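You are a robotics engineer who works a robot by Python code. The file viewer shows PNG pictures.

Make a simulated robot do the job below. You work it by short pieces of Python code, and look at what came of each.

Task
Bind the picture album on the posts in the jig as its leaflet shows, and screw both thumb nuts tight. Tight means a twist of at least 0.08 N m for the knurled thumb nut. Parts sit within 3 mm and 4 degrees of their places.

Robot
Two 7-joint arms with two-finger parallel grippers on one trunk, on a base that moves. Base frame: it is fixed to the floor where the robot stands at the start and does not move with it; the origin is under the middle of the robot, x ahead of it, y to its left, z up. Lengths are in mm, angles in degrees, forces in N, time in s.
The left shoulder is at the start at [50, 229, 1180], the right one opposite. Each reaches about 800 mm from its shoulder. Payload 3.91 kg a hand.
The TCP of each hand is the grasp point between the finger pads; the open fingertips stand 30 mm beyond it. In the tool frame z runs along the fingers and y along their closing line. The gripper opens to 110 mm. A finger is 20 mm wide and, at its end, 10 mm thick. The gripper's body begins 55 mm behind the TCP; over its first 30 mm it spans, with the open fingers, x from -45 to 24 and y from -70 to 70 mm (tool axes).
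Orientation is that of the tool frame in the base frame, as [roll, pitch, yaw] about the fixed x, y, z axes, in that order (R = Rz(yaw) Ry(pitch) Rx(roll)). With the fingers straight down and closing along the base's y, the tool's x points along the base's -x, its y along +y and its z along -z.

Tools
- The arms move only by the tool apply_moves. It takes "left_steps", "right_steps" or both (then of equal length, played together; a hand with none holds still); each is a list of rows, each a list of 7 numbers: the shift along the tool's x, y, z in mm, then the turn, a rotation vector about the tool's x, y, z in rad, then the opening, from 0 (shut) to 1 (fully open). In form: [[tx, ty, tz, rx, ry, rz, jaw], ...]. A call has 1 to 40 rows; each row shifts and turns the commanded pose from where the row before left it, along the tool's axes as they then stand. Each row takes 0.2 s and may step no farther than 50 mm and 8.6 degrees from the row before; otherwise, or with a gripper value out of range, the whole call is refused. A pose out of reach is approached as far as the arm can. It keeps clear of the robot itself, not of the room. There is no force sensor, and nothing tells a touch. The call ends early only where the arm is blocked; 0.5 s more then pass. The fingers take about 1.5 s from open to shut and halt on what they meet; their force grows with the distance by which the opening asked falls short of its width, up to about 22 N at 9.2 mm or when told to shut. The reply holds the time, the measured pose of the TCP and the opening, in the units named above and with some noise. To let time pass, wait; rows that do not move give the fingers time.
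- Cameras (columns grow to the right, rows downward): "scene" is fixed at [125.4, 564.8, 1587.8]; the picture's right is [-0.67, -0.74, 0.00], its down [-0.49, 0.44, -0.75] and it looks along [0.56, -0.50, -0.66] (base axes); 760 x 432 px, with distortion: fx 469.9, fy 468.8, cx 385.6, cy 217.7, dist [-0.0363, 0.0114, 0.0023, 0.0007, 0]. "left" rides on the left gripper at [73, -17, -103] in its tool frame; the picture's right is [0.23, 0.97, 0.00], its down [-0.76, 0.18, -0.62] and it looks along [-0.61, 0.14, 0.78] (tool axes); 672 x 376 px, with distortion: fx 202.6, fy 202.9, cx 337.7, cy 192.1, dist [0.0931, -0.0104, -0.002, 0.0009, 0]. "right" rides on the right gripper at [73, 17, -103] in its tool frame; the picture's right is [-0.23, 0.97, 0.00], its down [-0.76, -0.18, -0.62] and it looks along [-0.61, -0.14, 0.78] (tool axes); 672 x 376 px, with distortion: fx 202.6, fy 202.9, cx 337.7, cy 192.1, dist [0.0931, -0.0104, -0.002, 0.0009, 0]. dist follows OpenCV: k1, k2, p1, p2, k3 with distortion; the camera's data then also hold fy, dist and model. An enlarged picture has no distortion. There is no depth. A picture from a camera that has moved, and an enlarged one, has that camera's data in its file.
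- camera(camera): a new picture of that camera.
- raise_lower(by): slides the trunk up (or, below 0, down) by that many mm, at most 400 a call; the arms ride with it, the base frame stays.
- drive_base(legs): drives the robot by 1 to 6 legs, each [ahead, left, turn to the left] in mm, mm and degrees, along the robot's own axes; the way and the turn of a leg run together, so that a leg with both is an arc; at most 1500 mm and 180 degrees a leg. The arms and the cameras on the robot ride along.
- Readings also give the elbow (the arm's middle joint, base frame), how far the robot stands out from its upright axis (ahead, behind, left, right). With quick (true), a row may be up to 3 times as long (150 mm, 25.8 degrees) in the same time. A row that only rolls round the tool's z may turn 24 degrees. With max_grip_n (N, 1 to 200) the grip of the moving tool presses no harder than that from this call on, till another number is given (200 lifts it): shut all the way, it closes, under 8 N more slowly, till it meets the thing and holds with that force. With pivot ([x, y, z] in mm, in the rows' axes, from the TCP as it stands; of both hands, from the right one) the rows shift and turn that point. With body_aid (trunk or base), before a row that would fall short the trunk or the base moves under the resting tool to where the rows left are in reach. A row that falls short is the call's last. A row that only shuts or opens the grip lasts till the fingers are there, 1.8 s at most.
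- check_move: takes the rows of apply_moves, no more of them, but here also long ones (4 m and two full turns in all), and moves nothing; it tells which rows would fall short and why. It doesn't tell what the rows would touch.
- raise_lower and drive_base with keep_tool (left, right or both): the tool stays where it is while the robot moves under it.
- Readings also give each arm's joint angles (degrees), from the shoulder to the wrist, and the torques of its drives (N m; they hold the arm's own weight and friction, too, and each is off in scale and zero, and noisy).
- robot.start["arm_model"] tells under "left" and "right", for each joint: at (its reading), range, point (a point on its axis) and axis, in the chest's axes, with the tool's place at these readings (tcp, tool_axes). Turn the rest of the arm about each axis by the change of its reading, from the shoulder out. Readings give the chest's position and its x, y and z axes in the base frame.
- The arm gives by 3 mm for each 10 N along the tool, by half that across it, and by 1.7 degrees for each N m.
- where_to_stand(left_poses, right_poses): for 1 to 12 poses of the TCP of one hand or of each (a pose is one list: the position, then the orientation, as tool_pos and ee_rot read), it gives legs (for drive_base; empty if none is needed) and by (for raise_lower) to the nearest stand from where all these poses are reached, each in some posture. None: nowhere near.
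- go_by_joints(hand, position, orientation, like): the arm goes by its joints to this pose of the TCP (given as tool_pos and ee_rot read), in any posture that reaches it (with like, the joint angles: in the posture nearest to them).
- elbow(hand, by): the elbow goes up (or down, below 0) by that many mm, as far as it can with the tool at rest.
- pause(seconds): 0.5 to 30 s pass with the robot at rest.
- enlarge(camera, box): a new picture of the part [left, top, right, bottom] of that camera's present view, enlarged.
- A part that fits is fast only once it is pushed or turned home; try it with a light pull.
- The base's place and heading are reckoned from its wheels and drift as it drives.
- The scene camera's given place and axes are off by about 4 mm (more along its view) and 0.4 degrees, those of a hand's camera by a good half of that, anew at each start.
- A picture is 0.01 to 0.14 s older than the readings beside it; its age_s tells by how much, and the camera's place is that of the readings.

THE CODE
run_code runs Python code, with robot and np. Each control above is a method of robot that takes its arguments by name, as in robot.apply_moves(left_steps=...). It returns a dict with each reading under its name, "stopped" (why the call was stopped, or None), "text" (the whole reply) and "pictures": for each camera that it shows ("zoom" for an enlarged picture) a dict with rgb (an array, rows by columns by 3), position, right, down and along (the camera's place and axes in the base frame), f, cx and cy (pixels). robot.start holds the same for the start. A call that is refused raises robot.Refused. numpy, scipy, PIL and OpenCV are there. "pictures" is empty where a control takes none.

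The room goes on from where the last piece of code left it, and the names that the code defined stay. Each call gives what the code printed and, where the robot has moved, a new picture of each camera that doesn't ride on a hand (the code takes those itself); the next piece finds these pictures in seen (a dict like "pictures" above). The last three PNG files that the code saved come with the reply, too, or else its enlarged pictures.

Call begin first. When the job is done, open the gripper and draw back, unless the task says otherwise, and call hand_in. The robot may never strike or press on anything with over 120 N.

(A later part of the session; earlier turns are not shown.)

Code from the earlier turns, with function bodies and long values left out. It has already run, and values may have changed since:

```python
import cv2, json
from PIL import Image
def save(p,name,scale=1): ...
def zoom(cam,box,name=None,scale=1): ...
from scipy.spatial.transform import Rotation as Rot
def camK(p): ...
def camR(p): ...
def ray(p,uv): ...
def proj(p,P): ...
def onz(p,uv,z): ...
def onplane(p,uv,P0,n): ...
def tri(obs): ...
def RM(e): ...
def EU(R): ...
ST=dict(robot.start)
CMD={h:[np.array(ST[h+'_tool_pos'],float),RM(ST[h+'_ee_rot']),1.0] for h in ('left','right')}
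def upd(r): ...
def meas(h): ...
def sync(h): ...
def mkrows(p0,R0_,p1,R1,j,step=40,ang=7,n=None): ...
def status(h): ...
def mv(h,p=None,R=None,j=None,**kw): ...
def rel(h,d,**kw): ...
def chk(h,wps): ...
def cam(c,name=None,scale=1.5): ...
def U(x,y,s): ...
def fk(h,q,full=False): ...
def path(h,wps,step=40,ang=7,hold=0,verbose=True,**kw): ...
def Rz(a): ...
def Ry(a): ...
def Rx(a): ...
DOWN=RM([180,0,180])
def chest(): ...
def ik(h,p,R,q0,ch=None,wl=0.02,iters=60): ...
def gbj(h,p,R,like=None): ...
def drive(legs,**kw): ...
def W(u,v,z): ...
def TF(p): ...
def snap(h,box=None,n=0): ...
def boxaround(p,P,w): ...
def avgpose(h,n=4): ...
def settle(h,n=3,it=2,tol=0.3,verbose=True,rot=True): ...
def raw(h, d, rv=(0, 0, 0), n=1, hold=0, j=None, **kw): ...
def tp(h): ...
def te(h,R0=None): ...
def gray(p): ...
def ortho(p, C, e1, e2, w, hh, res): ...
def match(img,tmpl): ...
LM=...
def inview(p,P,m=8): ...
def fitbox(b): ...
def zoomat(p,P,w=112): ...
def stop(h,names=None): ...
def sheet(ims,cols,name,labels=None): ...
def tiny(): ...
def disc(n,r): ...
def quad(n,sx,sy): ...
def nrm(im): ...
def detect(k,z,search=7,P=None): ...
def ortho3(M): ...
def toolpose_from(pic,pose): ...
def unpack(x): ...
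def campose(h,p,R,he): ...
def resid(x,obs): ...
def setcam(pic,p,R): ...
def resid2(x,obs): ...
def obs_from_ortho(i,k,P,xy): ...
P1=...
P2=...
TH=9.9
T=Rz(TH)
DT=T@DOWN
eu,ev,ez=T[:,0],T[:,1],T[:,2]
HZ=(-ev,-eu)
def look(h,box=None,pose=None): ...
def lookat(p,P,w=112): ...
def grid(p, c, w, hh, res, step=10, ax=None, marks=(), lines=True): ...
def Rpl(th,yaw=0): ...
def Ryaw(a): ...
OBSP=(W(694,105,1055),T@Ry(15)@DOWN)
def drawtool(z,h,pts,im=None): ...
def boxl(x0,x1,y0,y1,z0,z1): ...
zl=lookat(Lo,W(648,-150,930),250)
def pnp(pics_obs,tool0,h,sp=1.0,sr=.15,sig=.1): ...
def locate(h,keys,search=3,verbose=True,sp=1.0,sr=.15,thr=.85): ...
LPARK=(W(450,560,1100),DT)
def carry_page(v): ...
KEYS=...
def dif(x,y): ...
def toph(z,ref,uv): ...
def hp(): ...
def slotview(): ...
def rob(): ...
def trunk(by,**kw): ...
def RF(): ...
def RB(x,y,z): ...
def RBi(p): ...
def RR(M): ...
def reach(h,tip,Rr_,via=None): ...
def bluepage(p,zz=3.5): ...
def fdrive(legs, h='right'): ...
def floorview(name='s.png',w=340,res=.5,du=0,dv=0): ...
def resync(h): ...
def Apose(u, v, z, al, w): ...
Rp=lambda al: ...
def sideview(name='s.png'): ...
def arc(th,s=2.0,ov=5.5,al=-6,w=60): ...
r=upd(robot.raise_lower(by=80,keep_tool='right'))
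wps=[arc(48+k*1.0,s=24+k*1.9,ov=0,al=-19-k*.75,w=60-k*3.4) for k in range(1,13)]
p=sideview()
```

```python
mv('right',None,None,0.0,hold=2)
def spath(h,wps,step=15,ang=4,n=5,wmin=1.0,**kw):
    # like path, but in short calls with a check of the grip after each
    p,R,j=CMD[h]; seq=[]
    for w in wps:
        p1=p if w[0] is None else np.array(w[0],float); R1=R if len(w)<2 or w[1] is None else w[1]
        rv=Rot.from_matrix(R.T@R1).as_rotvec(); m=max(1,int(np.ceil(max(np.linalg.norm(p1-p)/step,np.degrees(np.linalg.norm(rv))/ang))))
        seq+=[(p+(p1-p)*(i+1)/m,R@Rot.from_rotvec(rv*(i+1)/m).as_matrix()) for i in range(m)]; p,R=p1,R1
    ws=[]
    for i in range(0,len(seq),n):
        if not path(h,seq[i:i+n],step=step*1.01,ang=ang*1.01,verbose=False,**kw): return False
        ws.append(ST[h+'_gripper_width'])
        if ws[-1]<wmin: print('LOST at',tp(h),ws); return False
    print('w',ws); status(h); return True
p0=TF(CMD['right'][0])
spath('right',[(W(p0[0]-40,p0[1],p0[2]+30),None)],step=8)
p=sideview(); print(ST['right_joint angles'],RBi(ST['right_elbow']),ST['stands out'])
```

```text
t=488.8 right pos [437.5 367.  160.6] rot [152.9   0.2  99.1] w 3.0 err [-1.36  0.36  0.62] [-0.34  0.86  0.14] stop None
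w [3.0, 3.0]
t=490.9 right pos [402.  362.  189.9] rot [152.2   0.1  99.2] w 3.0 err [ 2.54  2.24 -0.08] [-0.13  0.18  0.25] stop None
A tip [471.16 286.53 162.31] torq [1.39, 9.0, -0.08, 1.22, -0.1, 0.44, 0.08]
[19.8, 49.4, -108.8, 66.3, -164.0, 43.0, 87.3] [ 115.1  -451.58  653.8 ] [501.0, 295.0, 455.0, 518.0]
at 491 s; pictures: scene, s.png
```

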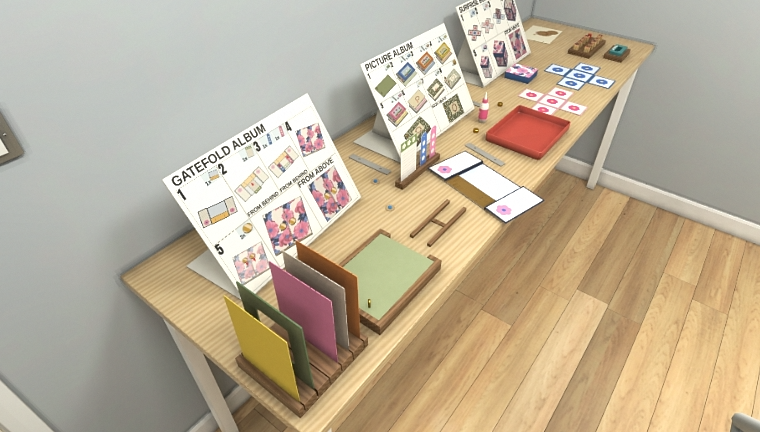

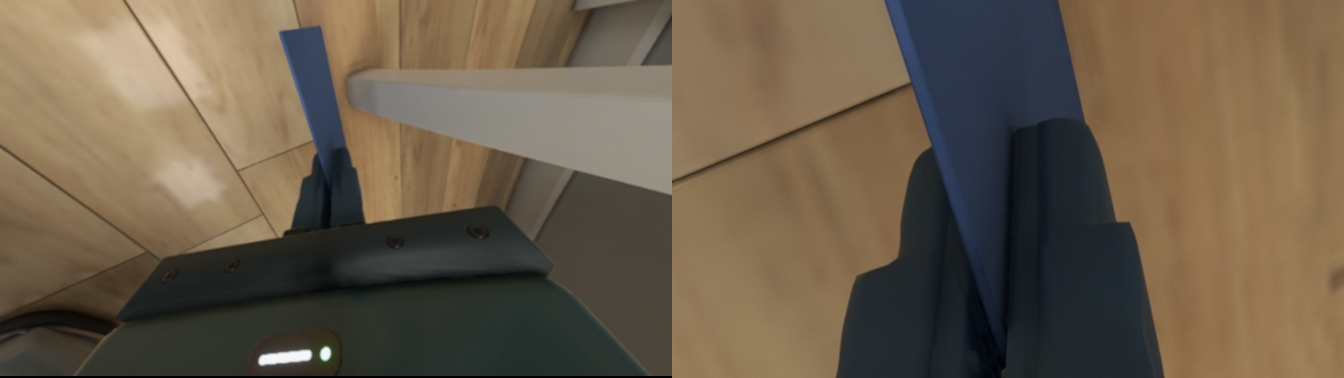

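```python
ok=spath('right',[(RB(150,-410,215),RR(Rz(-180)@DOWN))],step=10,ang=3)
print(ST['right_joint angles'],RBi(ST['right_elbow']))
if ok:
    fdrive([[0,120,0]])
    ok=spath('right',[(RB(200,-410,330),RR(Rz(-100)@DOWN))],step=15,ang=4)
    print(ST['right_joint angles'],RBi(ST['right_elbow']))
if ok:
    print(chk('right',[(RB(300,-400,600),RR(Rz(-100)@DOWN)),(RB(380,-300,700),RR(Rz(-120)@DOWN))]))
```

```text
w [3.0, 3.0]
t=493.9 right pos [327.1 367.6 215.6] rot [179.8   0.  100.4] w 3.0 err [-0.77  0.35  0.6 ] [ 0.04 -0.2   0.15] stop None
[25.9, 58.9, -110.0, 79.0, -153.5, 19.1, 74.9] [ 122.9  -483.17  696.9 ]
None (array([-141.57,  150.28]), 90.3) 858.3
t=495.6 right pos [210.2 348.4 217.3] rot [179.8   0.  100.4] w 3.0 err [0.1  1.99 2.3 ] [ 0.04 -0.2   0.08] stop None
w [3.0, 3.0, 3.0, 3.0, 3.0]
t=502.5 right pos [201.8 396.4 332.6] rot [ 179.7    0.1 -179.8] w 3.0 err [0.55 0.8  2.6 ] [ 0.3  -0.1  -0.12] stop None
[53.4, 74.7, -124.4, 103.8, -138.6, 30.2, -18.1] [ 123.81 -525.37  791.5 ]
every row is in reach
at 503 s; pictures: scene
```

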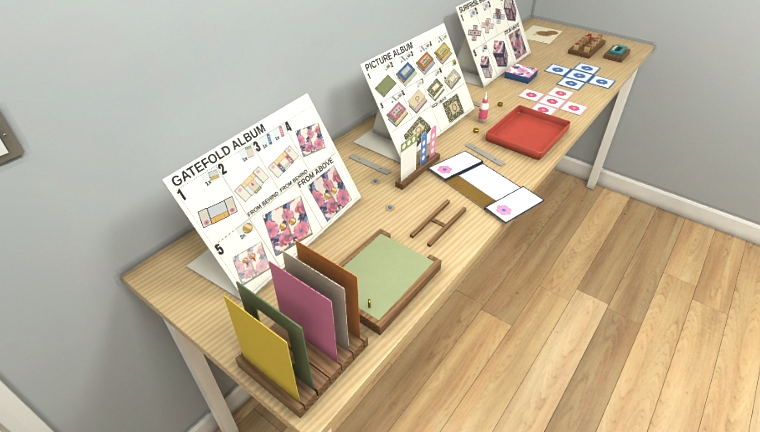

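```python
def ftrunk(by):
    z0=ST['chest position'][2]; r=upd(robot.raise_lower(by=by)); dz=r['chest position'][2]-z0
    for k in CMD: CMD[k][0]=CMD[k][0]+[0,0,dz]
    print(r['stopped'],r['chest position']); status('right'); status('left')
ftrunk(320)
mv('left',RB(330,330,1100),RR(DOWN)); print(ST['left_joint angles'])
ok=spath('right',[(RB(320,-400,920),RR(Rz(-120)@DOWN)),(RB(400,-260,1080),RR(Rz(-179)@DOWN))],step=18,ang=4)
print(ST['right_joint angles'],RBi(ST['right_elbow']),ST['stands out'])
```

```text
None [-165.5, 126.3, 1178.9]
t=507.2 right pos [201.6 396.4 651.1] rot [ 179.9    0.1 -179.4] w 3.0 err [ 0.35  0.8  -1.  ] [ 0.1  -0.1   0.28] stop None
t=507.2 left pos [-291.8  538.7 1038.1] rot [ 179.8   25.  -175. ] w 109.9 err [ 1.    1.45 -3.  ] [ 0.   -0.    0.03] stop None
t=510.4 left pos [-547.5  390.2 1098.7] rot [-180.     0.2  -79.3] w 109.9 err [ 1.79 -1.62 -1.3 ] [0.2  0.04 0.38] stop None
[80.8, 77.7, -56.5, 125.6, 103.1, -110.8, 50.0]
w [3.0, 3.0, 3.0, 3.0, 3.0, 3.0, 3.0]
t=519.5 right pos [  15.   568.9 1082.1] rot [179.8   0.2 101.4] w 3.0 err [-3.65  2.4   2.1 ] [-0.16 -0.24  0.08] stop None
[94.4, 59.8, -78.3, 114.3, -81.4, 103.6, 54.6] [ 220.74 -485.89 1201.  ] [503.0, 295.0, 596.0, 552.0]
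at 519 s; pictures: scene
```

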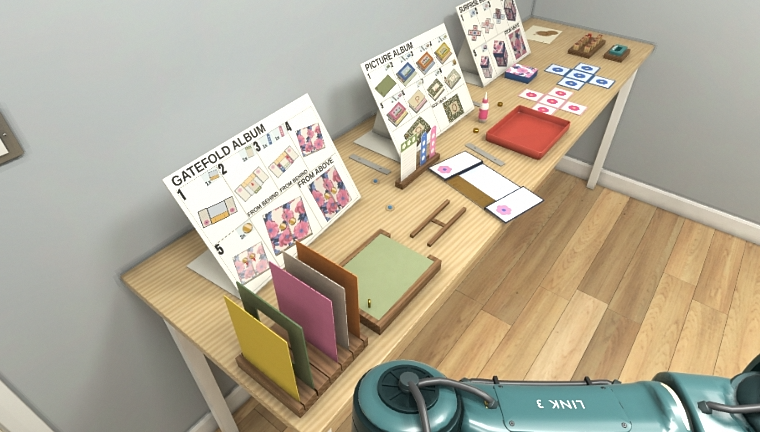

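```python
LMT={k:(T.T@v[0],(T.T@v[1][0],T.T@v[1][1]),v[2]) for k,v in LM.items()}
P1T,P2T=T.T@P1,T.T@P2
O=np.zeros(3)
def W(u,v,z): return O+T@np.array([u,v,z],float)
def TF(p): return T.T@(np.array(p,float)-O)
def TV(p): return T.T@np.array(p,float)
def setframe(th,o):
    global TH,T,O,DT,eu,ev,ez,HZ,P1,P2,OBSP,LPARK
    TH=th; T=Rz(th); O=np.array(o,float); DT=T@DOWN; eu,ev,ez=T[:,0],T[:,1],T[:,2]; HZ=(-ev,-eu)
    for k,(P,ax,s) in LMT.items(): LM[k]=(W(*P),(T@ax[0],T@ax[1]),s)
    P1,P2=W(*P1T),W(*P2T); OBSP=(W(694,105,1055),T@Ry(15)@DOWN); LPARK=(W(450,560,1100),DT)
def reframe(seen_pts,true_pts):
    # seen: present table coordinates of things whose true table coordinates are known
    A=np.array(true_pts,float)[:,:2]; B=np.array(seen_pts,float)[:,:2]; a,b=A-A.mean(0),B-B.mean(0)
    dth=np.degrees(np.arctan2((a[:,0]*b[:,1]-a[:,1]*b[:,0]).sum(),(a*b).sum())); Rd_=Rz(dth)[:2,:2]; t=B.mean(0)-Rd_@A.mean(0)
    print('reframe',round(dth,2),'shift at pts',B.mean(0)-A.mean(0),'res',np.linalg.norm(A@Rd_.T+t-B,axis=1))
    setframe(TH+dth,W(t[0],t[1],0))
def locate(h,keys,search=3,verbose=True,sp=1.0,sr=.15,thr=.85):
    p=look(h); ob=[]; ks=[]
    for k in keys:
        if not inview(p,LM[k][0]): continue
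        z=lookat(p,LM[k][0]); uv,m,Q=detect(k,z,search)
        if m>thr: ob.append((z,uv,LM[k][0])); ks.append(k)
    tool,x,e=pnp(ob,p['tool'],h,sp,sr)
    if verbose: print('loc',h,ks,'corr',np.r_[TV(x[:3]),TV(x[3:])],'res',e)
    q=setcam(p,*tool); q['tool']=tool; return q
fdrive([[0,0,-90],[270,0,0]])
p=look('left'); save(p,'l.png',1.5)
```

```text
None (array([137.37, 143.21]), -1.5999999999999996) 1182.4
t=525.6 right pos [ 550.4  -32.9 1081.9] rot [179.8   0.2   9.4] w 3.0 err [2.78 2.36 1.9 ] [-0.23  0.17  0.28] stop None
at 526 s; pictures: scene, l.png
```

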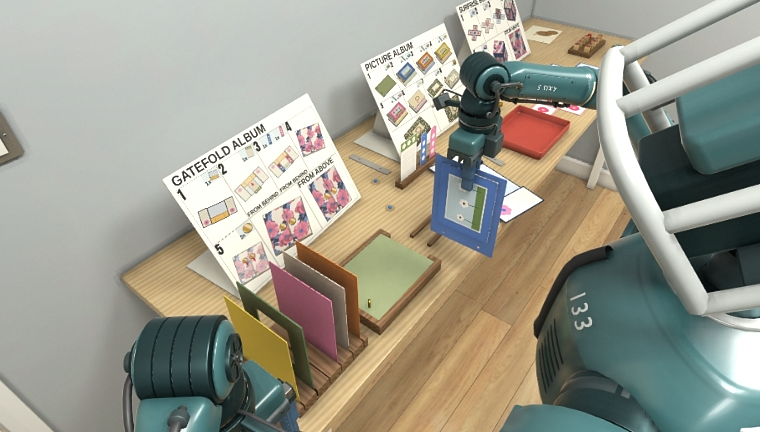

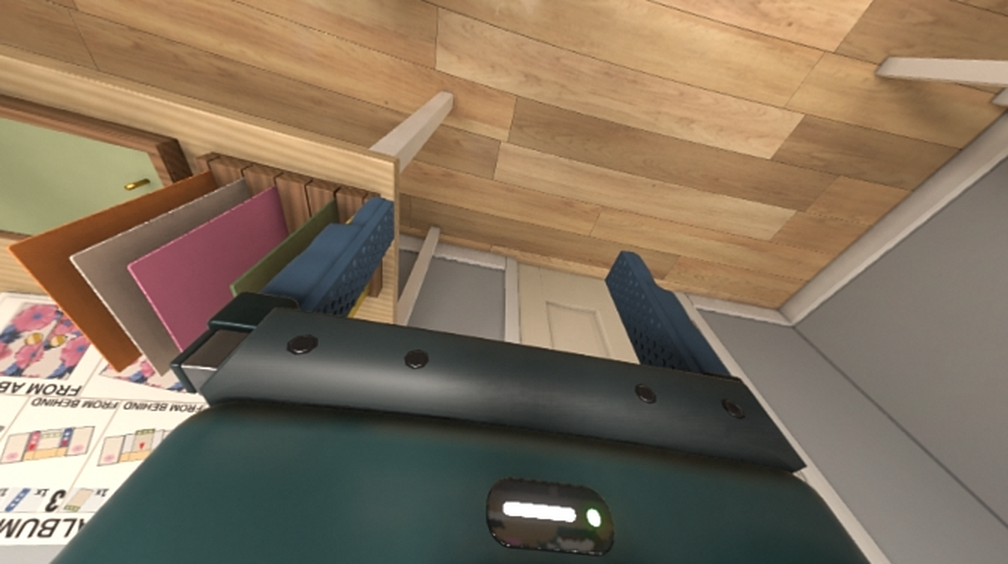

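```python
print(TF(onz(p,U(152,150,1.5),828)))
fdrive([[100,0,0]])
path('left',[(W(600,300,1100),DT),(W(660,150,1075),T@Ry(10)@DOWN)])
Lo=look('left'); zc=lookat(Lo,W(660,20,828),330)
Image.fromarray(grid(zc,(670,20,828),320,280,.35,20,lines=False)).save('s2.png')
```

```text
[587.53  89.05 828.  ]
None (array([239.14, 137.13]), -1.9000000000000004) 1182.1
t=527.0 right pos [ 645.8  -19.9 1080.9] rot [179.7   0.2   9.3] w 3.0 err [3.95 1.64 0.9 ] [-0.33  0.15  0.28] stop None
t=529.5 left pos [ 626.4  259.5 1073.8] rot [-180.    -9.8 -169.9] w 109.9 err [ 2.02 -1.74 -1.2 ] [ 0.03 -0.2   0.2 ] stop None
at 529 s; pictures: scene, s2.png
```

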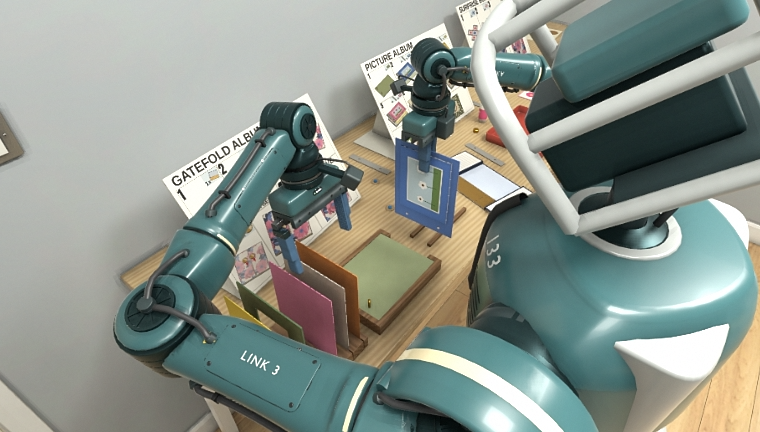

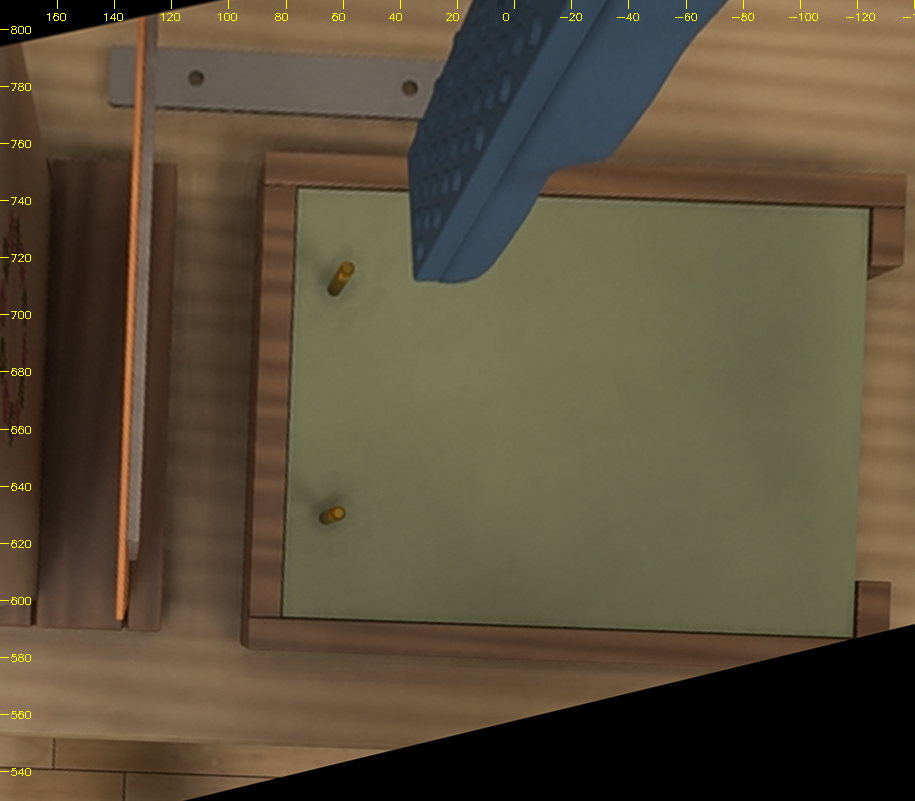

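```python
reframe([(594.4,81.25),(744.6,75.65),(736.85,-124.2),(587.05,-118.6)],[LMT[k][0] for k in ('nh','fh','ff','nf')]); print(rob())
resync('left'); mv('left',*OBSP)
def refine(h,keys):
    p=look(h); S=[];Tt=[]
    for k in keys:
        if inview(p,LM[k][0]):
            uv,m,Q=detect(k,lookat(p,LM[k][0]),6)
            if m>.85: S.append(TF(Q)); Tt.append(LMT[k][0])
    reframe(S,Tt)
refine('left',KEYS)
Lo=locate('left',KEYS)
resync('right')
ok=spath('right',[(W(648,-110,1050),Ryaw(-179.9)),(W(648,-120,1020),Rpl(50)),(W(648,-130,940),Rpl(8))],step=12,ang=3.5)
Lo=locate('left',KEYS); save(Lo,'l.png',1.5); print(ST['right_joint angles'])
```

```text
reframe -2.17 shift at pts [ 17.37 -27.41] res [0.17 0.25 0.02 0.13]
(array([216.59, 148.34]), np.float64(0.26503428652096694))
t=530.5 left pos [ 690.8  197.6 1056.7] rot [ 180.   -15.4 -172.4] w 109.9 err [-0.6  -0.01  1.7 ] [-0.05  0.4  -0.13] stop None
reframe -0.03 shift at pts [0.21 0.98] res [0.08 0.12 0.09 0.14 0.16 0.02 0.04 0.13 0.16 0.3  0.5 ]
loc left ['r_nh', 'r_fh', 'r_ff', 'p1', 'p2', 'k_n', 'k_f', 'h1', 'h2', 'b1', 'b2'] corr [ 0.44 -0.29  0.07  0.05  0.09  0.  ] res [0.04 0.01 0.07 0.03 0.02 0.04 0.05 0.07 0.08 0.1  0.01]
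w [3.0, 3.0, 3.0, 3.0, 3.0, 3.0]
t=539.3 right pos [673.8 -39.2 941.6] rot [-98.   -0.3   7.3] w 3.0 err [-3.64  1.22  1.6 ] [ 0.04 -0.3  -0.4 ] stop None
loc left ['r_nh', 'r_fh', 'p1', 'p2', 'k_n', 'k_f', 'h1', 'h2', 'b1', 'b2'] corr [ 0.02 -0.18 -0.14  0.01  0.01 -0.05] res [0.03 0.02 0.04 0.02 0.03 0.03 0.07 0.11 0.05 0.05]
[38.3, 65.7, -58.2, 79.4, -20.2, 76.5, -18.8]
at 539 s; pictures: scene, l.png
```

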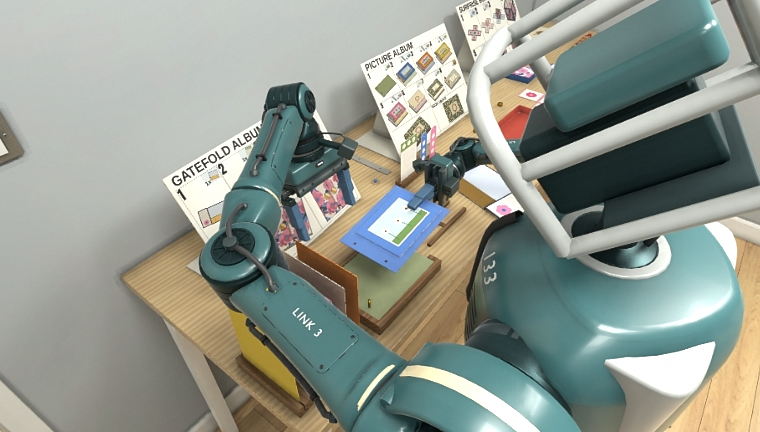

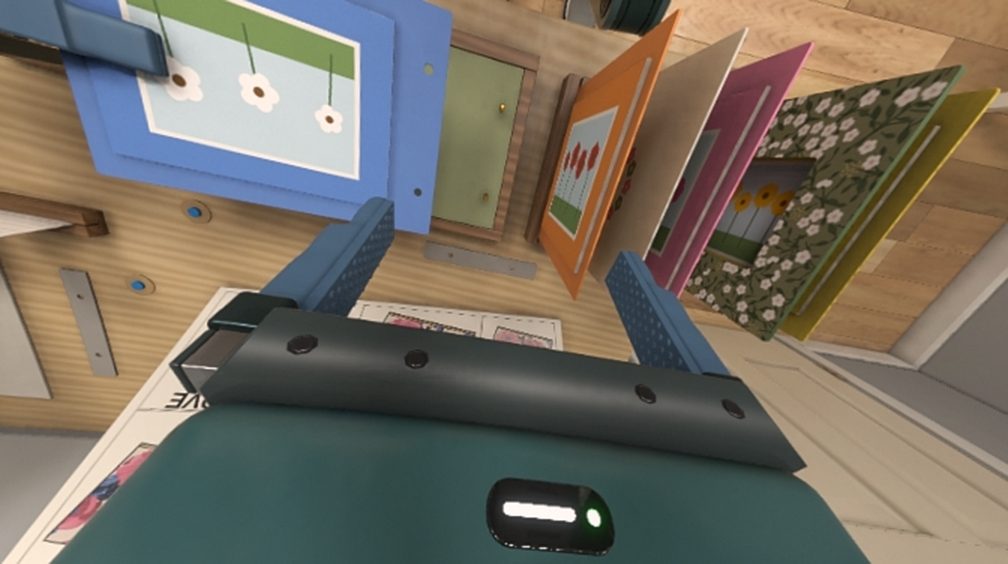

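```python
def findhole(z,P,ax,search=6,r=3.0,res=.1):
    im=ortho(z,P,*ax,9+2*search,9+2*search,res); f=cv2.GaussianBlur(im.astype(np.float32),(0,0),1)
    med=np.median(f.reshape(-1,3),0); d=np.linalg.norm(f-med,axis=2); d=np.clip(d/max(np.percentile(d,93)*.8,8),0,1)
    dx,dy,m=match(d,disc(int(9/res)|1,r/res)); Q=P+ax[0]*dx*res+ax[1]*dy*res
    return Q,m
def holes(Lo,guess,ax,search=6,show=True,finder=None,name='s.png'):
    rays=[];ms=[];zs_=[]
    for P in guess:
        z=lookat(Lo,P); Q,m=(finder or findhole)(z,P,ax,search); o=np.array(z['position']); rays.append((o,(Q-o)/np.linalg.norm(Q-o))); ms.append(round(m,2)); zs_.append(z)
    dz=guess[1][2]-guess[0][2]
    def pts(zz): return [o+v*(zz+s*dz/2-o[2])/v[2] for (o,v),s in zip(rays,(-1,1))]
    z0=(guess[0][2]+guess[1][2])/2
    for i in range(3):
        a,b=pts(z0); z0=rays[0][0][2]+(z0-rays[0][0][2])*80/np.linalg.norm(a-b)
    H=pts(z0)
    if show:
        ims=[]
        for z,Q,Pp in zip(zs_,H,(P1,P2)):
            im=ortho(z,Q,*ax,24,24,.075).copy(); cv2.circle(im,(160,160),40,(255,0,0),1)
            o=np.array(z['position']); n=np.cross(*ax); X=o+(Pp-o)*np.dot(Q-o,n)/np.dot(Pp-o,n)
            cv2.drawMarker(im,(int(round(160+np.dot(X-Q,ax[0])/.075)),int(round(160+np.dot(X-Q,ax[1])/.075))),(255,255,0),0,11); ims.append(im)
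        sheet(ims,2,name)
    e=[TV(H[0]-P1),TV(H[1]-P2)]; c=(e[0]+e[1])/2; yaw=-np.degrees((e[1][1]-e[0][1])/80)
    print('holes',ms,'centre err',c,'yaw err',round(yaw,2))
    return H,c,yaw
def pageholes(Lo,HT,search=6,**kw):
    p,R=meas('right'); g=[p+R@np.array(x) for x in HT]
    return holes(Lo,g,(-R[:,2],-R[:,0]),search,**kw)
HT=[(-40,-.5,166),(40,-.5,166)]
H,c,yaw=pageholes(Lo,HT,10)
p,R=look('right')['tool']; print([R.T@(h_-p) for h_ in H])
```

```text
holes [0.98, 0.98] centre err [ -0.51 -54.79  64.92] yaw err 0.29
[array([-38.64,   0.56, 167.41]), array([ 41.36,   0.6 , 167.68])]
at 539 s; pictures: s.png
```

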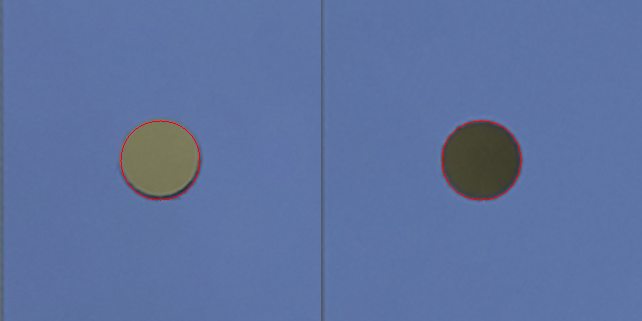

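```python
HT=[R.T@(h_-p) for h_ in H]
def adj(h,d=(0,0,0),rv=(0,0,0),about=None,step=5,ang=2,hold=2,verbose=False,**kw):
    p,R,j=CMD[h]; Q=T@Rot.from_rotvec(np.radians(rv)).as_matrix()@T.T
    a=p if about is None else p+R@np.array(about)
    return mv(h,a+Q@(p-a)+T@np.array(d,float),Q@R,step=step,ang=ang,hold=hold,verbose=verbose,**kw)
HC=lambda: (np.array(HT[0])+np.array(HT[1]))/2
adj('right',(-c[0],-c[1],30-c[2]),(-2,0,-yaw),HC(),step=10)
adj('right',(0,0,-21),step=5)
KS=['r_nh','r_fh','k_n','k_f','h1','h2','b2']
Lo=locate('left',KS); H,c,yaw=pageholes(Lo,HT); status('right')
```

```text
loc left ['r_nh', 'k_n', 'k_f', 'h1', 'h2', 'b2'] corr [ 0.18 -0.11 -0.05 -0.01  0.05 -0.05] res [0.01 0.03 0.05 0.04 0.08 0.02]
holes [0.89, 0.87] centre err [-0.51  0.24  6.92] yaw err 0.16
t=542.8 right pos [666.1  14.8 890.8] rot [-100.     0.1    7.4] w 3.0 err [-3.55  0.03  0.94] [-0.01  0.1  -0.01] stop None
at 543 s; pictures: scene, s.png
```

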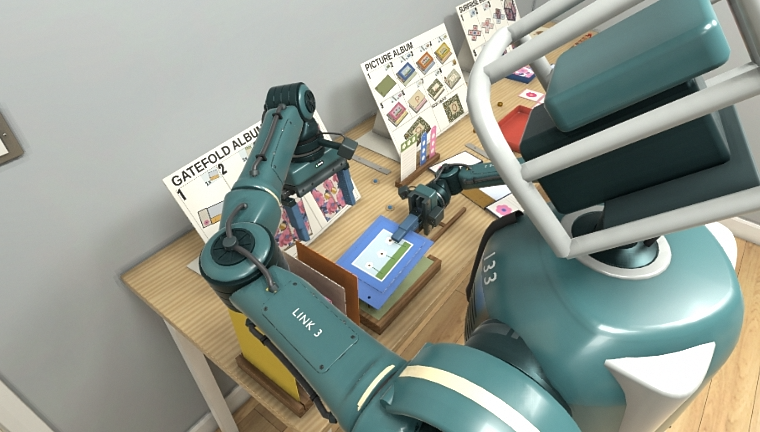

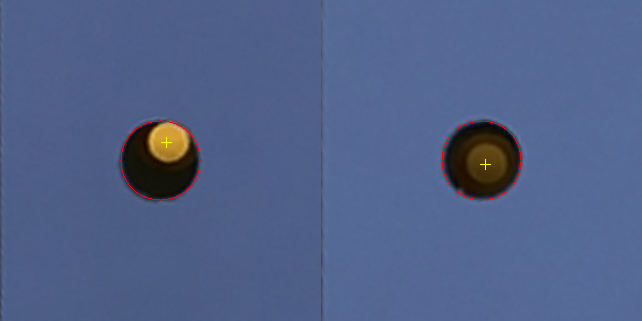

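```python
adj('right',(-c[0],-c[1],3.3-c[2]),(0,0,-yaw),HC(),step=2)
Lo=locate('left',KS,verbose=False); H,c,yaw=pageholes(Lo,HT); status('right')
```

```text
holes [0.89, 0.87] centre err [ 0.26 -0.46  3.92] yaw err 0.22
t=543.7 right pos [668.   15.8 886.3] rot [-100.     0.1    7.4] w 3.0 err [-1.73  1.26  0.06] [-0.01  0.1   0.14] stop None
at 544 s; pictures: scene, s.png
```

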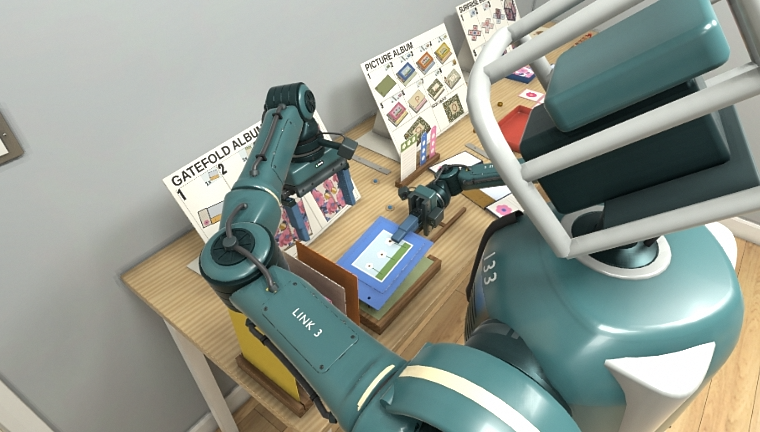

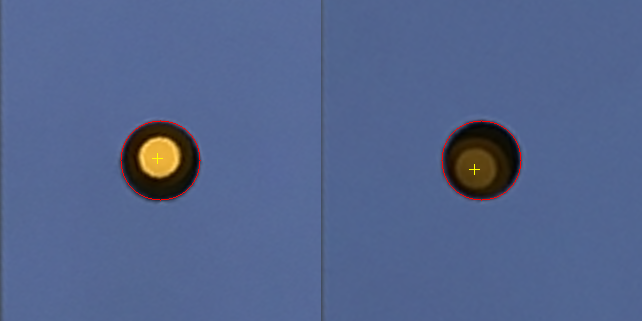

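```python
adj('right',(-c[0]*.5,-c[1]*.6,-7.5),step=1.5)
Lo=locate('left',KS,verbose=False); H,c,yaw=pageholes(Lo,HT); status('right'); print(ST['right_joint torques'])
save(zoom('scene',[335,200,465,330]),'z1.png',1.3)
```

```text
holes [0.81, 0.79] centre err [-0.25  0.3  -2.73] yaw err 0.16
t=545.4 right pos [666.4  15.9 880.2] rot [-100.     0.1    7.4] w 3.0 err [-3.17  1.11  1.46] [-0.01  0.1   0.14] stop None
[5.97, 7.56, 4.62, 2.76, 1.22, 0.28, -0.03]
at 545 s; pictures: scene, s.png, z1.png
```

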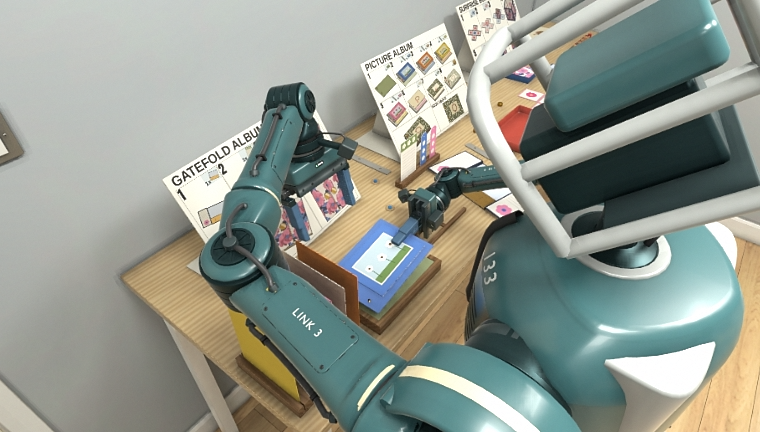

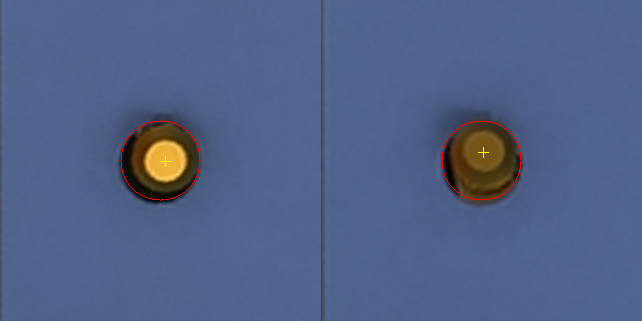

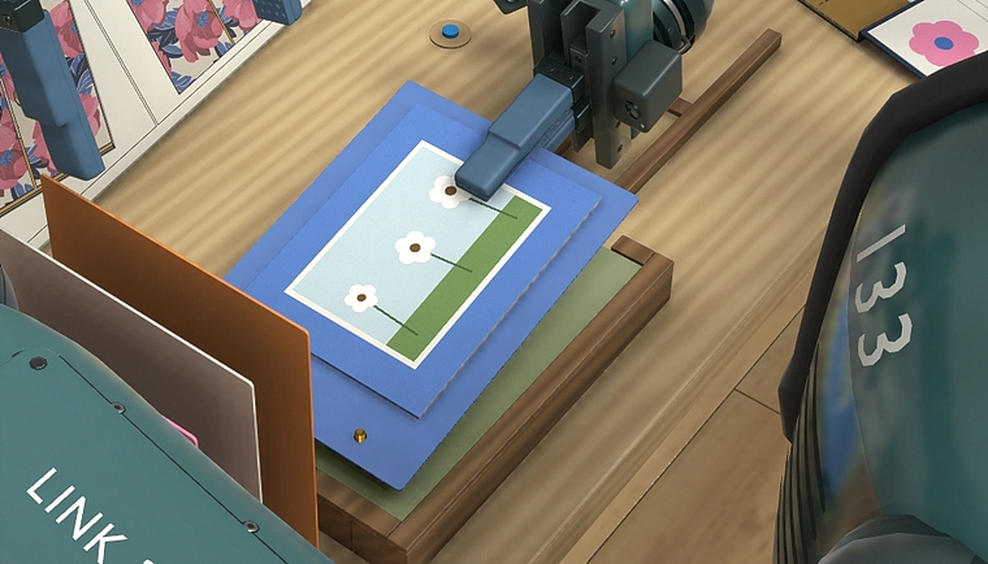

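```python
adj('right',(0.1,-0.1,-7.5),step=1.5); status('right'); print(ST['right_joint torques'])
for w in (7,12): mv('right',None,None,w/110,hold=2,verbose=False)
mv('right',None,None,22/110,hold=2)
save(zoom('scene',[335,215,465,345]),'z1.png',1.3); print(tp('right'))
```

```text
t=547.1 right pos [667.2  15.7 872.8] rot [-100.     0.1    7.4] w 3.0 err [-2.48  0.99  1.56] [-0.01  0.1   0.14] stop None
[5.71, 7.11, 4.74, 2.73, 1.27, 0.23, -0.09]
t=550.3 right pos [667.2  15.7 872.5] rot [-100.1    0.1    7.5] w 22.1 err [-2.48  0.99  1.26] [-0.11  0.09  0.24] stop None
[645.38 -73.01 872.5 ]
at 550 s; pictures: scene, z1.png
```

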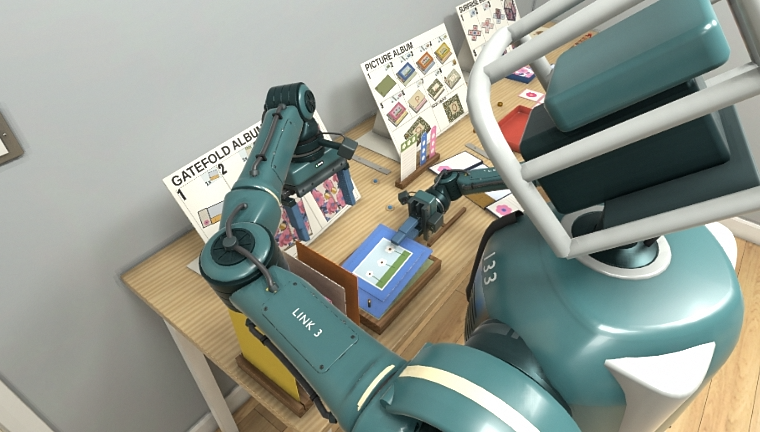

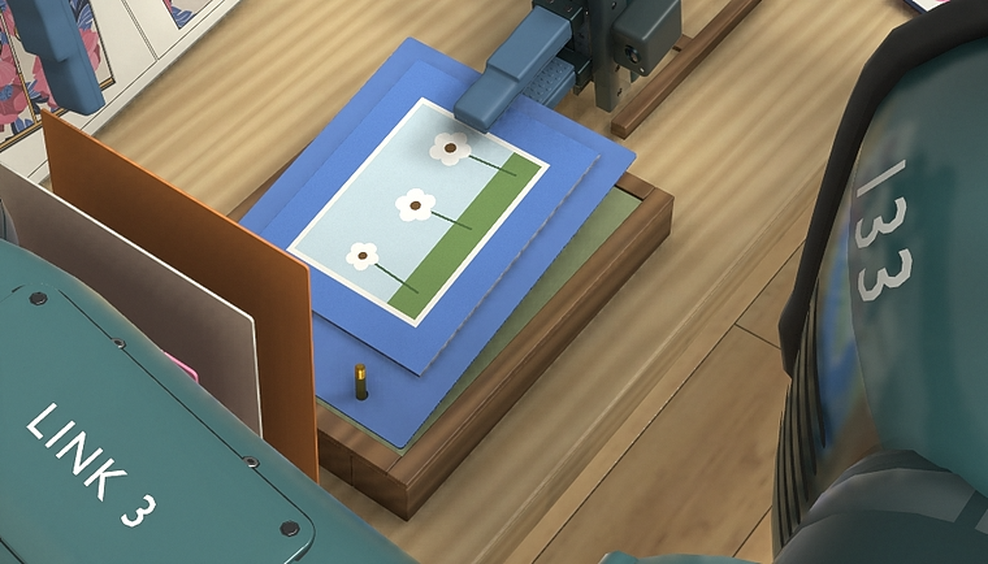

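```python
p0=CMD['right'][0].copy()
path('right',[(p0+T@[0,-10,0],None,28/110),(p0+T@[0,-22,0],None,34/110),(p0+T@[0,-30,0],None,42/110),(p0+T@[0,-38,0],None,50/110),(p0+T@[0,-62,0],None,50/110)],step=4,hold=2)
path('right',[(p0+T@[0,-70,70],None,50/110)],step=15)
def topview(keys=None,name='s2.png',zz=830):
    Lo=locate('left',keys or KEYS); zc=lookat(Lo,W(648,15,zz),300)
    Image.fromarray(grid(zc,(648,10,zz),250,190,.3,20,lines=False)).save(name); return Lo
Lo=topview()
save(zoom('scene',[335,215,465,345]),'z1.png',1.3)
```

```text
t=554.4 right pos [674.9 -47.6 871.6] rot [-100.1    0.1    7.5] w 50.4 err [-3.09 -0.87  0.36] [-0.11  0.09  0.24] stop None
t=555.9 right pos [677.1 -53.3 942.4] rot [-100.1    0.1    7.5] w 50.4 err [-1.96  1.36  1.16] [-0.11  0.09  0.24] stop None
loc left ['r_nh', 'r_fh', 'r_ff', 'p1', 'p2', 'k_n', 'k_f', 'h1', 'h2', 'b1', 'b2'] corr [ 0.16 -0.05 -0.07 -0.02  0.05 -0.05] res [0.06 0.04 0.07 0.18 0.35 0.05 0.02 0.08 0.11 0.09 0.08]
at 556 s; pictures: scene, s2.png, z1.png
```

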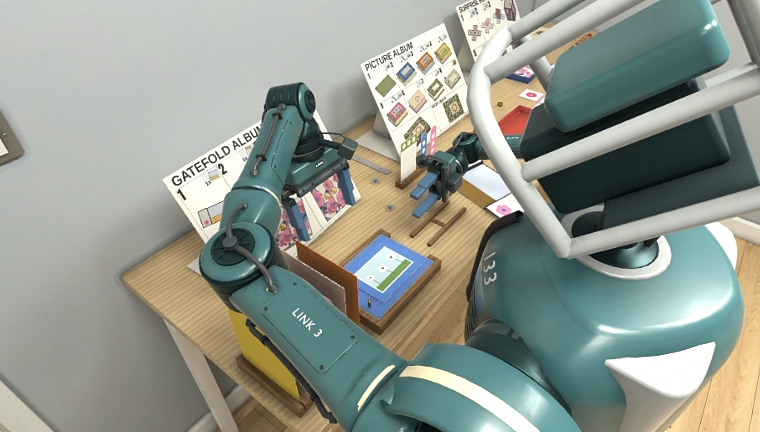

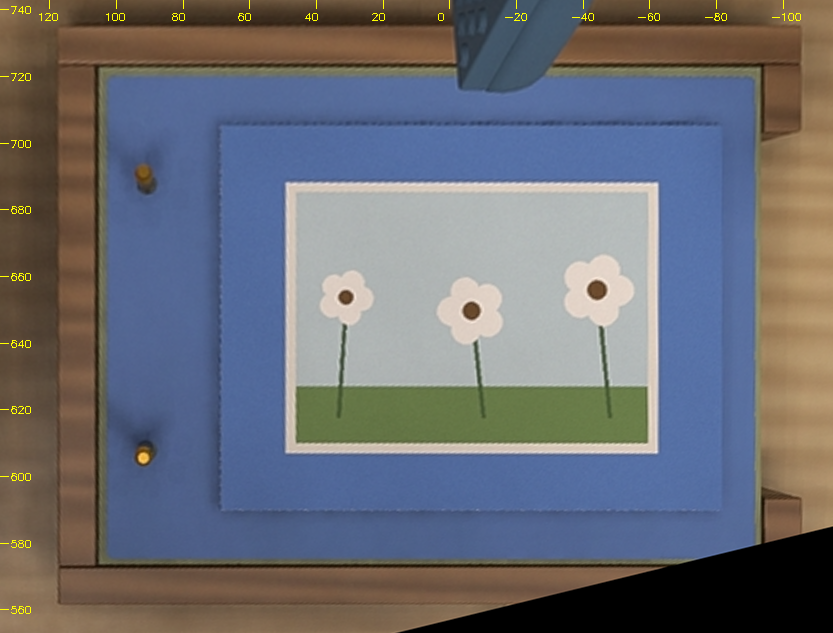

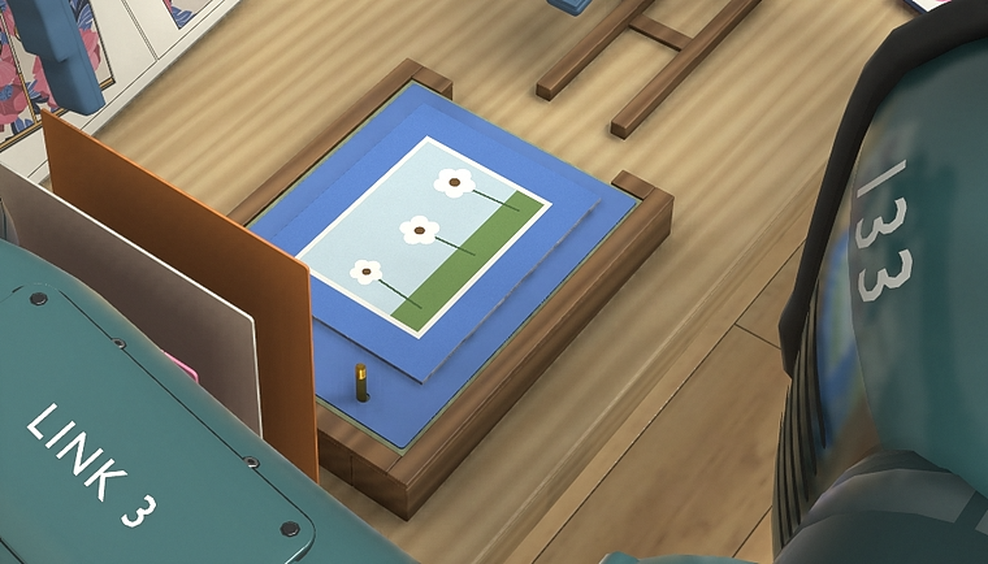

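```python
def reposts(Lo):
    global P1,P2,P1T,P2T
    out=[]
    for k in ('p1','p2'):
        uv,m,Q=detect(k,lookat(Lo,LM[k][0]),3); out.append(TF(Q) if m>.8 else LMT[k][0]); print(k,round(m,2),TF(Q))
    P1T,P2T=out
    for k,v in zip(('p1','p2'),out): LMT[k]=(v,)+LMT[k][1:]
    setframe(TH,O)
KR=['r_nh','r_fh','r_ff','k_n','k_f','h1','h2','b1','b2']
Lo=locate('left',KR); reposts(Lo)
# extra fixed landmarks, as the near strip is about to go
zc=lookat(Lo,W(800,-150,801),336); Image.fromarray(grid(zc,(830,-150,803),400,400,.5,20,lines=False)).save('s2.png')
path('left',[(W(560,300,1100),DT),LPARK])
path('right',[(W(640,-110,1040),Rpl(50)),(W(660,-60,1020),Ryaw(-179)),(W(760,40,960),Ryaw(-90),44/110),(W(772,102,900),Ryaw(-90.5))],step=30)
print(ST['right_joint angles'],TF(ST['right_elbow']))
p=look('right'); save(p,'r.png',1.5)
```

```text
loc left ['r_nh', 'r_fh', 'r_ff', 'k_n', 'k_f', 'h1', 'h2', 'b1', 'b2'] corr [-0.07 -0.26 -0.01  0.02  0.   -0.05] res [0.03 0.01 0.03 0.02 0.05 0.06 0.1  0.06 0.08]
p1 0.98 [608.25  91.65 852.5 ]
p2 0.9 [688.23  91.59 852.32]
t=559.4 left pos [ 385.6  616.7 1100. ] rot [-179.7    0.  -172.5] w 109.9 err [-3.14 -0.11  0.  ] [-0.3  -0.04 -0.2 ] stop None
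t=565.4 right pos [764.4 206.6 900.5] rot [-180.     0.1   97.2] w 44.4 err [-4.82  0.49  0.5 ] [-0.1  -0.01 -0.  ] stop None
[77.5, 11.7, -84.8, 63.4, -102.3, 87.0, -37.8] [ 567.68 -119.22 1112.8 ]
at 565 s; pictures: scene, s2.png, r.png
```

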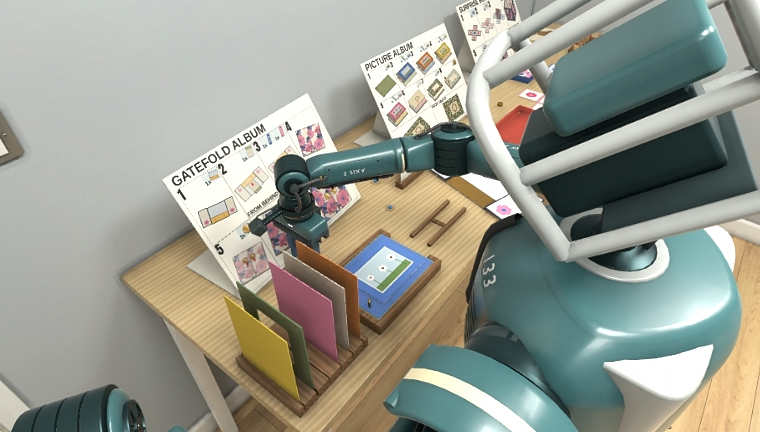

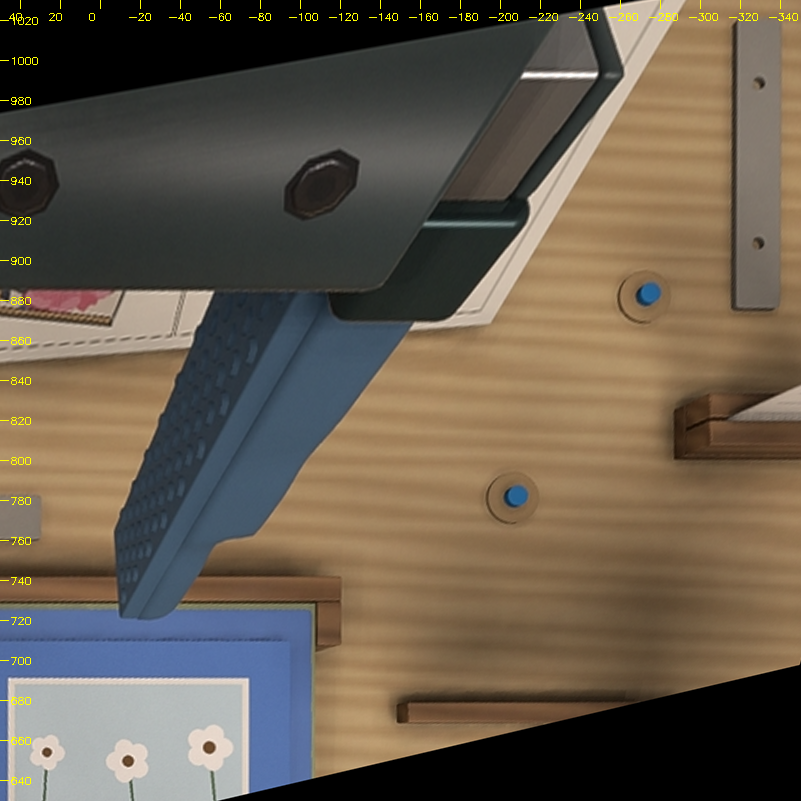

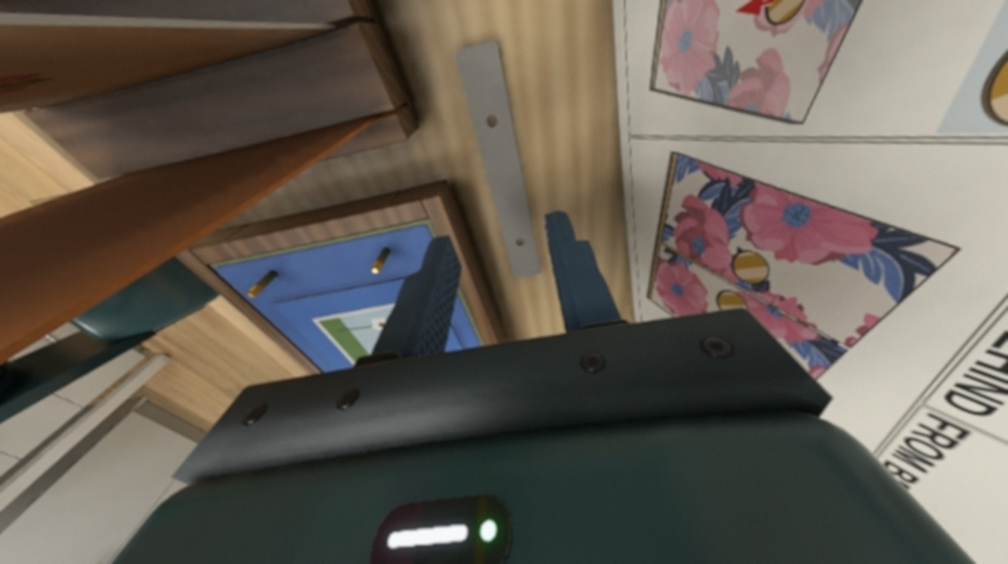

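```python
def fix(h,tol=1.0,rtol=.25):
    p,R=look(h)['tool']; e=TV(CMD[h][0]-p); er=TV(Rot.from_matrix(CMD[h][1]@R.T).as_rotvec(degrees=True))
    if np.abs(e).max()>tol or np.abs(er).max()>rtol: raw(h,e,er,hold=1)
    return e,er
def stripfind(h,c,ang,search=6,zt=803.0,show=True):
    # c: table (u,v) guess, ang: direction of the strip in the table frame (deg)
    p=look(h); d=np.array([np.cos(np.radians(ang)),np.sin(np.radians(ang))]); Q=[];ims=[];ms=[]
    for s in (-1,1):
        P=W(*(np.array(c)+s*40*d),zt); z=lookat(p,P); q,m=findhole(z,P,HZ,search); Q.append(q); ms.append(round(m,2))
        im=ortho(z,q,*HZ,30,30,.15).copy(); cv2.circle(im,(100,100),20,(255,0,0),1); ims.append(im)
    if show: sheet(ims,2,'s.png')
    cc=TF((Q[0]+Q[1])/2); dv=TV(Q[1]-Q[0]); a=np.degrees(np.arctan2(dv[1],dv[0]))
    print('strip',ms,cc,'ang',round(a,2),'spacing',round(np.linalg.norm(dv),2),'tool',TF(p['tool'][0]))
    return cc,a,p
print(fix('right'))
mv('right',W(772,102,850),None,34/110,step=12,hold=1)
cc,a,p=stripfind('right',(772,102),89.5)
```

```text
(array([ 4.59, -1.09, -0.16]), array([ 0.11,  0.06, -0.03]))
t=567.3 right pos [770.1 205.4 851.7] rot [179.9   0.1  97.3] w 33.9 err [ 0.88 -0.71  1.7 ] [-0.09 -0.11  0.1 ] stop None
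strip [0.96, 0.95] [771.17 101.8  803.  ] ang 89.59 spacing 80.06 tool [773.11 101.96 851.53]
at 567 s; pictures: scene, s.png
```

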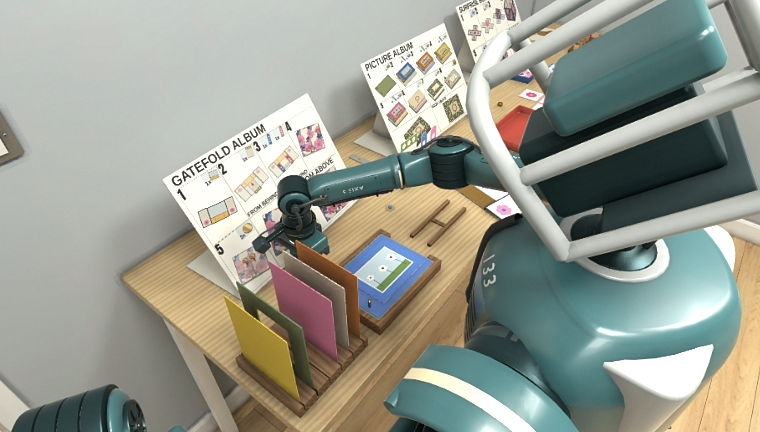

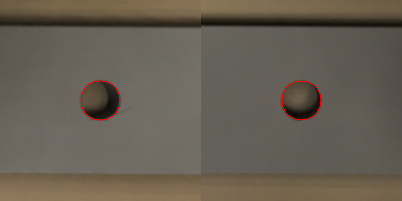

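```python
def toolholes(h='right',guess=((-40,0,28),(40,0,28)),search=5,show=False,name='s.png'):
    p=setcam(snap(h),np.zeros(3),np.eye(3)); p['tool']=(np.zeros(3),np.eye(3)); ax=(np.array([0,1.,0]),np.array([-1.,0,0])); rays=[];ms=[];ims=[]
    for g in guess:
        g=np.array(g,float); z=lookat(p,g); Q,m=findhole(z,g,ax,search); o=z['position']; rays.append((o,Q-o)); ms.append(round(m,2))
        if show: im=ortho(z,Q,*ax,30,30,.1).copy(); cv2.circle(im,(150,150),30,(255,0,0),1); ims.append(im)
    if show: sheet(ims,2,name)
    zz=guess[0][2]
    for i in range(3):
        H=[o+v*(zz-o[2])/v[2] for o,v in rays]; zz=o[2]+(zz-o[2])*80/np.linalg.norm(H[0]-H[1])
    H=[o+v*(zz-o[2])/v[2] for o,v in rays]
    return np.array(H),ms
adj('right',(-1.9,-.2,-15),step=4)
for k in range(7):
    H,ms=toolholes(guess=((-40,0,tp('right')[2]-803),(40,0,tp('right')[2]-803))); print(round(TF(CMD['right'][0])[2],1),tp('right'),H.mean(0),ms,ST['right_joint torques'][:4])
    if k and H[0,2]>zl-.4 and H[0,2]<30: break
    zl=H[0,2]; adj('right',(0,0,-1.5),hold=1)
```

```text
835.0 [771.65 101.03 836.7 ] [ 0.63 -0.57 32.91] [0.96, 0.91] [10.01, 1.54, 3.79, 1.68]
833.5 [771.54 101.75 833.  ] [ 0.25  0.01 29.73] [0.96, 0.91] [9.85, 0.39, 3.97, 1.25]
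832.0 [770.22 100.92 832.5 ] [ 1.46  0.33 28.2 ] [0.95, 0.9] [10.23, 0.28, 3.87, 0.98]
830.5 [769.88 100.67 829.7 ] [ 1.48  0.4  27.07] [0.95, 0.91] [10.25, 0.13, 3.64, 1.33]
829.0 [769.89 100.77 829.5 ] [ 1.5   0.39 26.86] [0.95, 0.91] [9.19, 0.6, 3.52, 1.42]
at 571 s; pictures: scene, 1083_zoom.png, 1086_zoom.png, 1087_zoom.png
```

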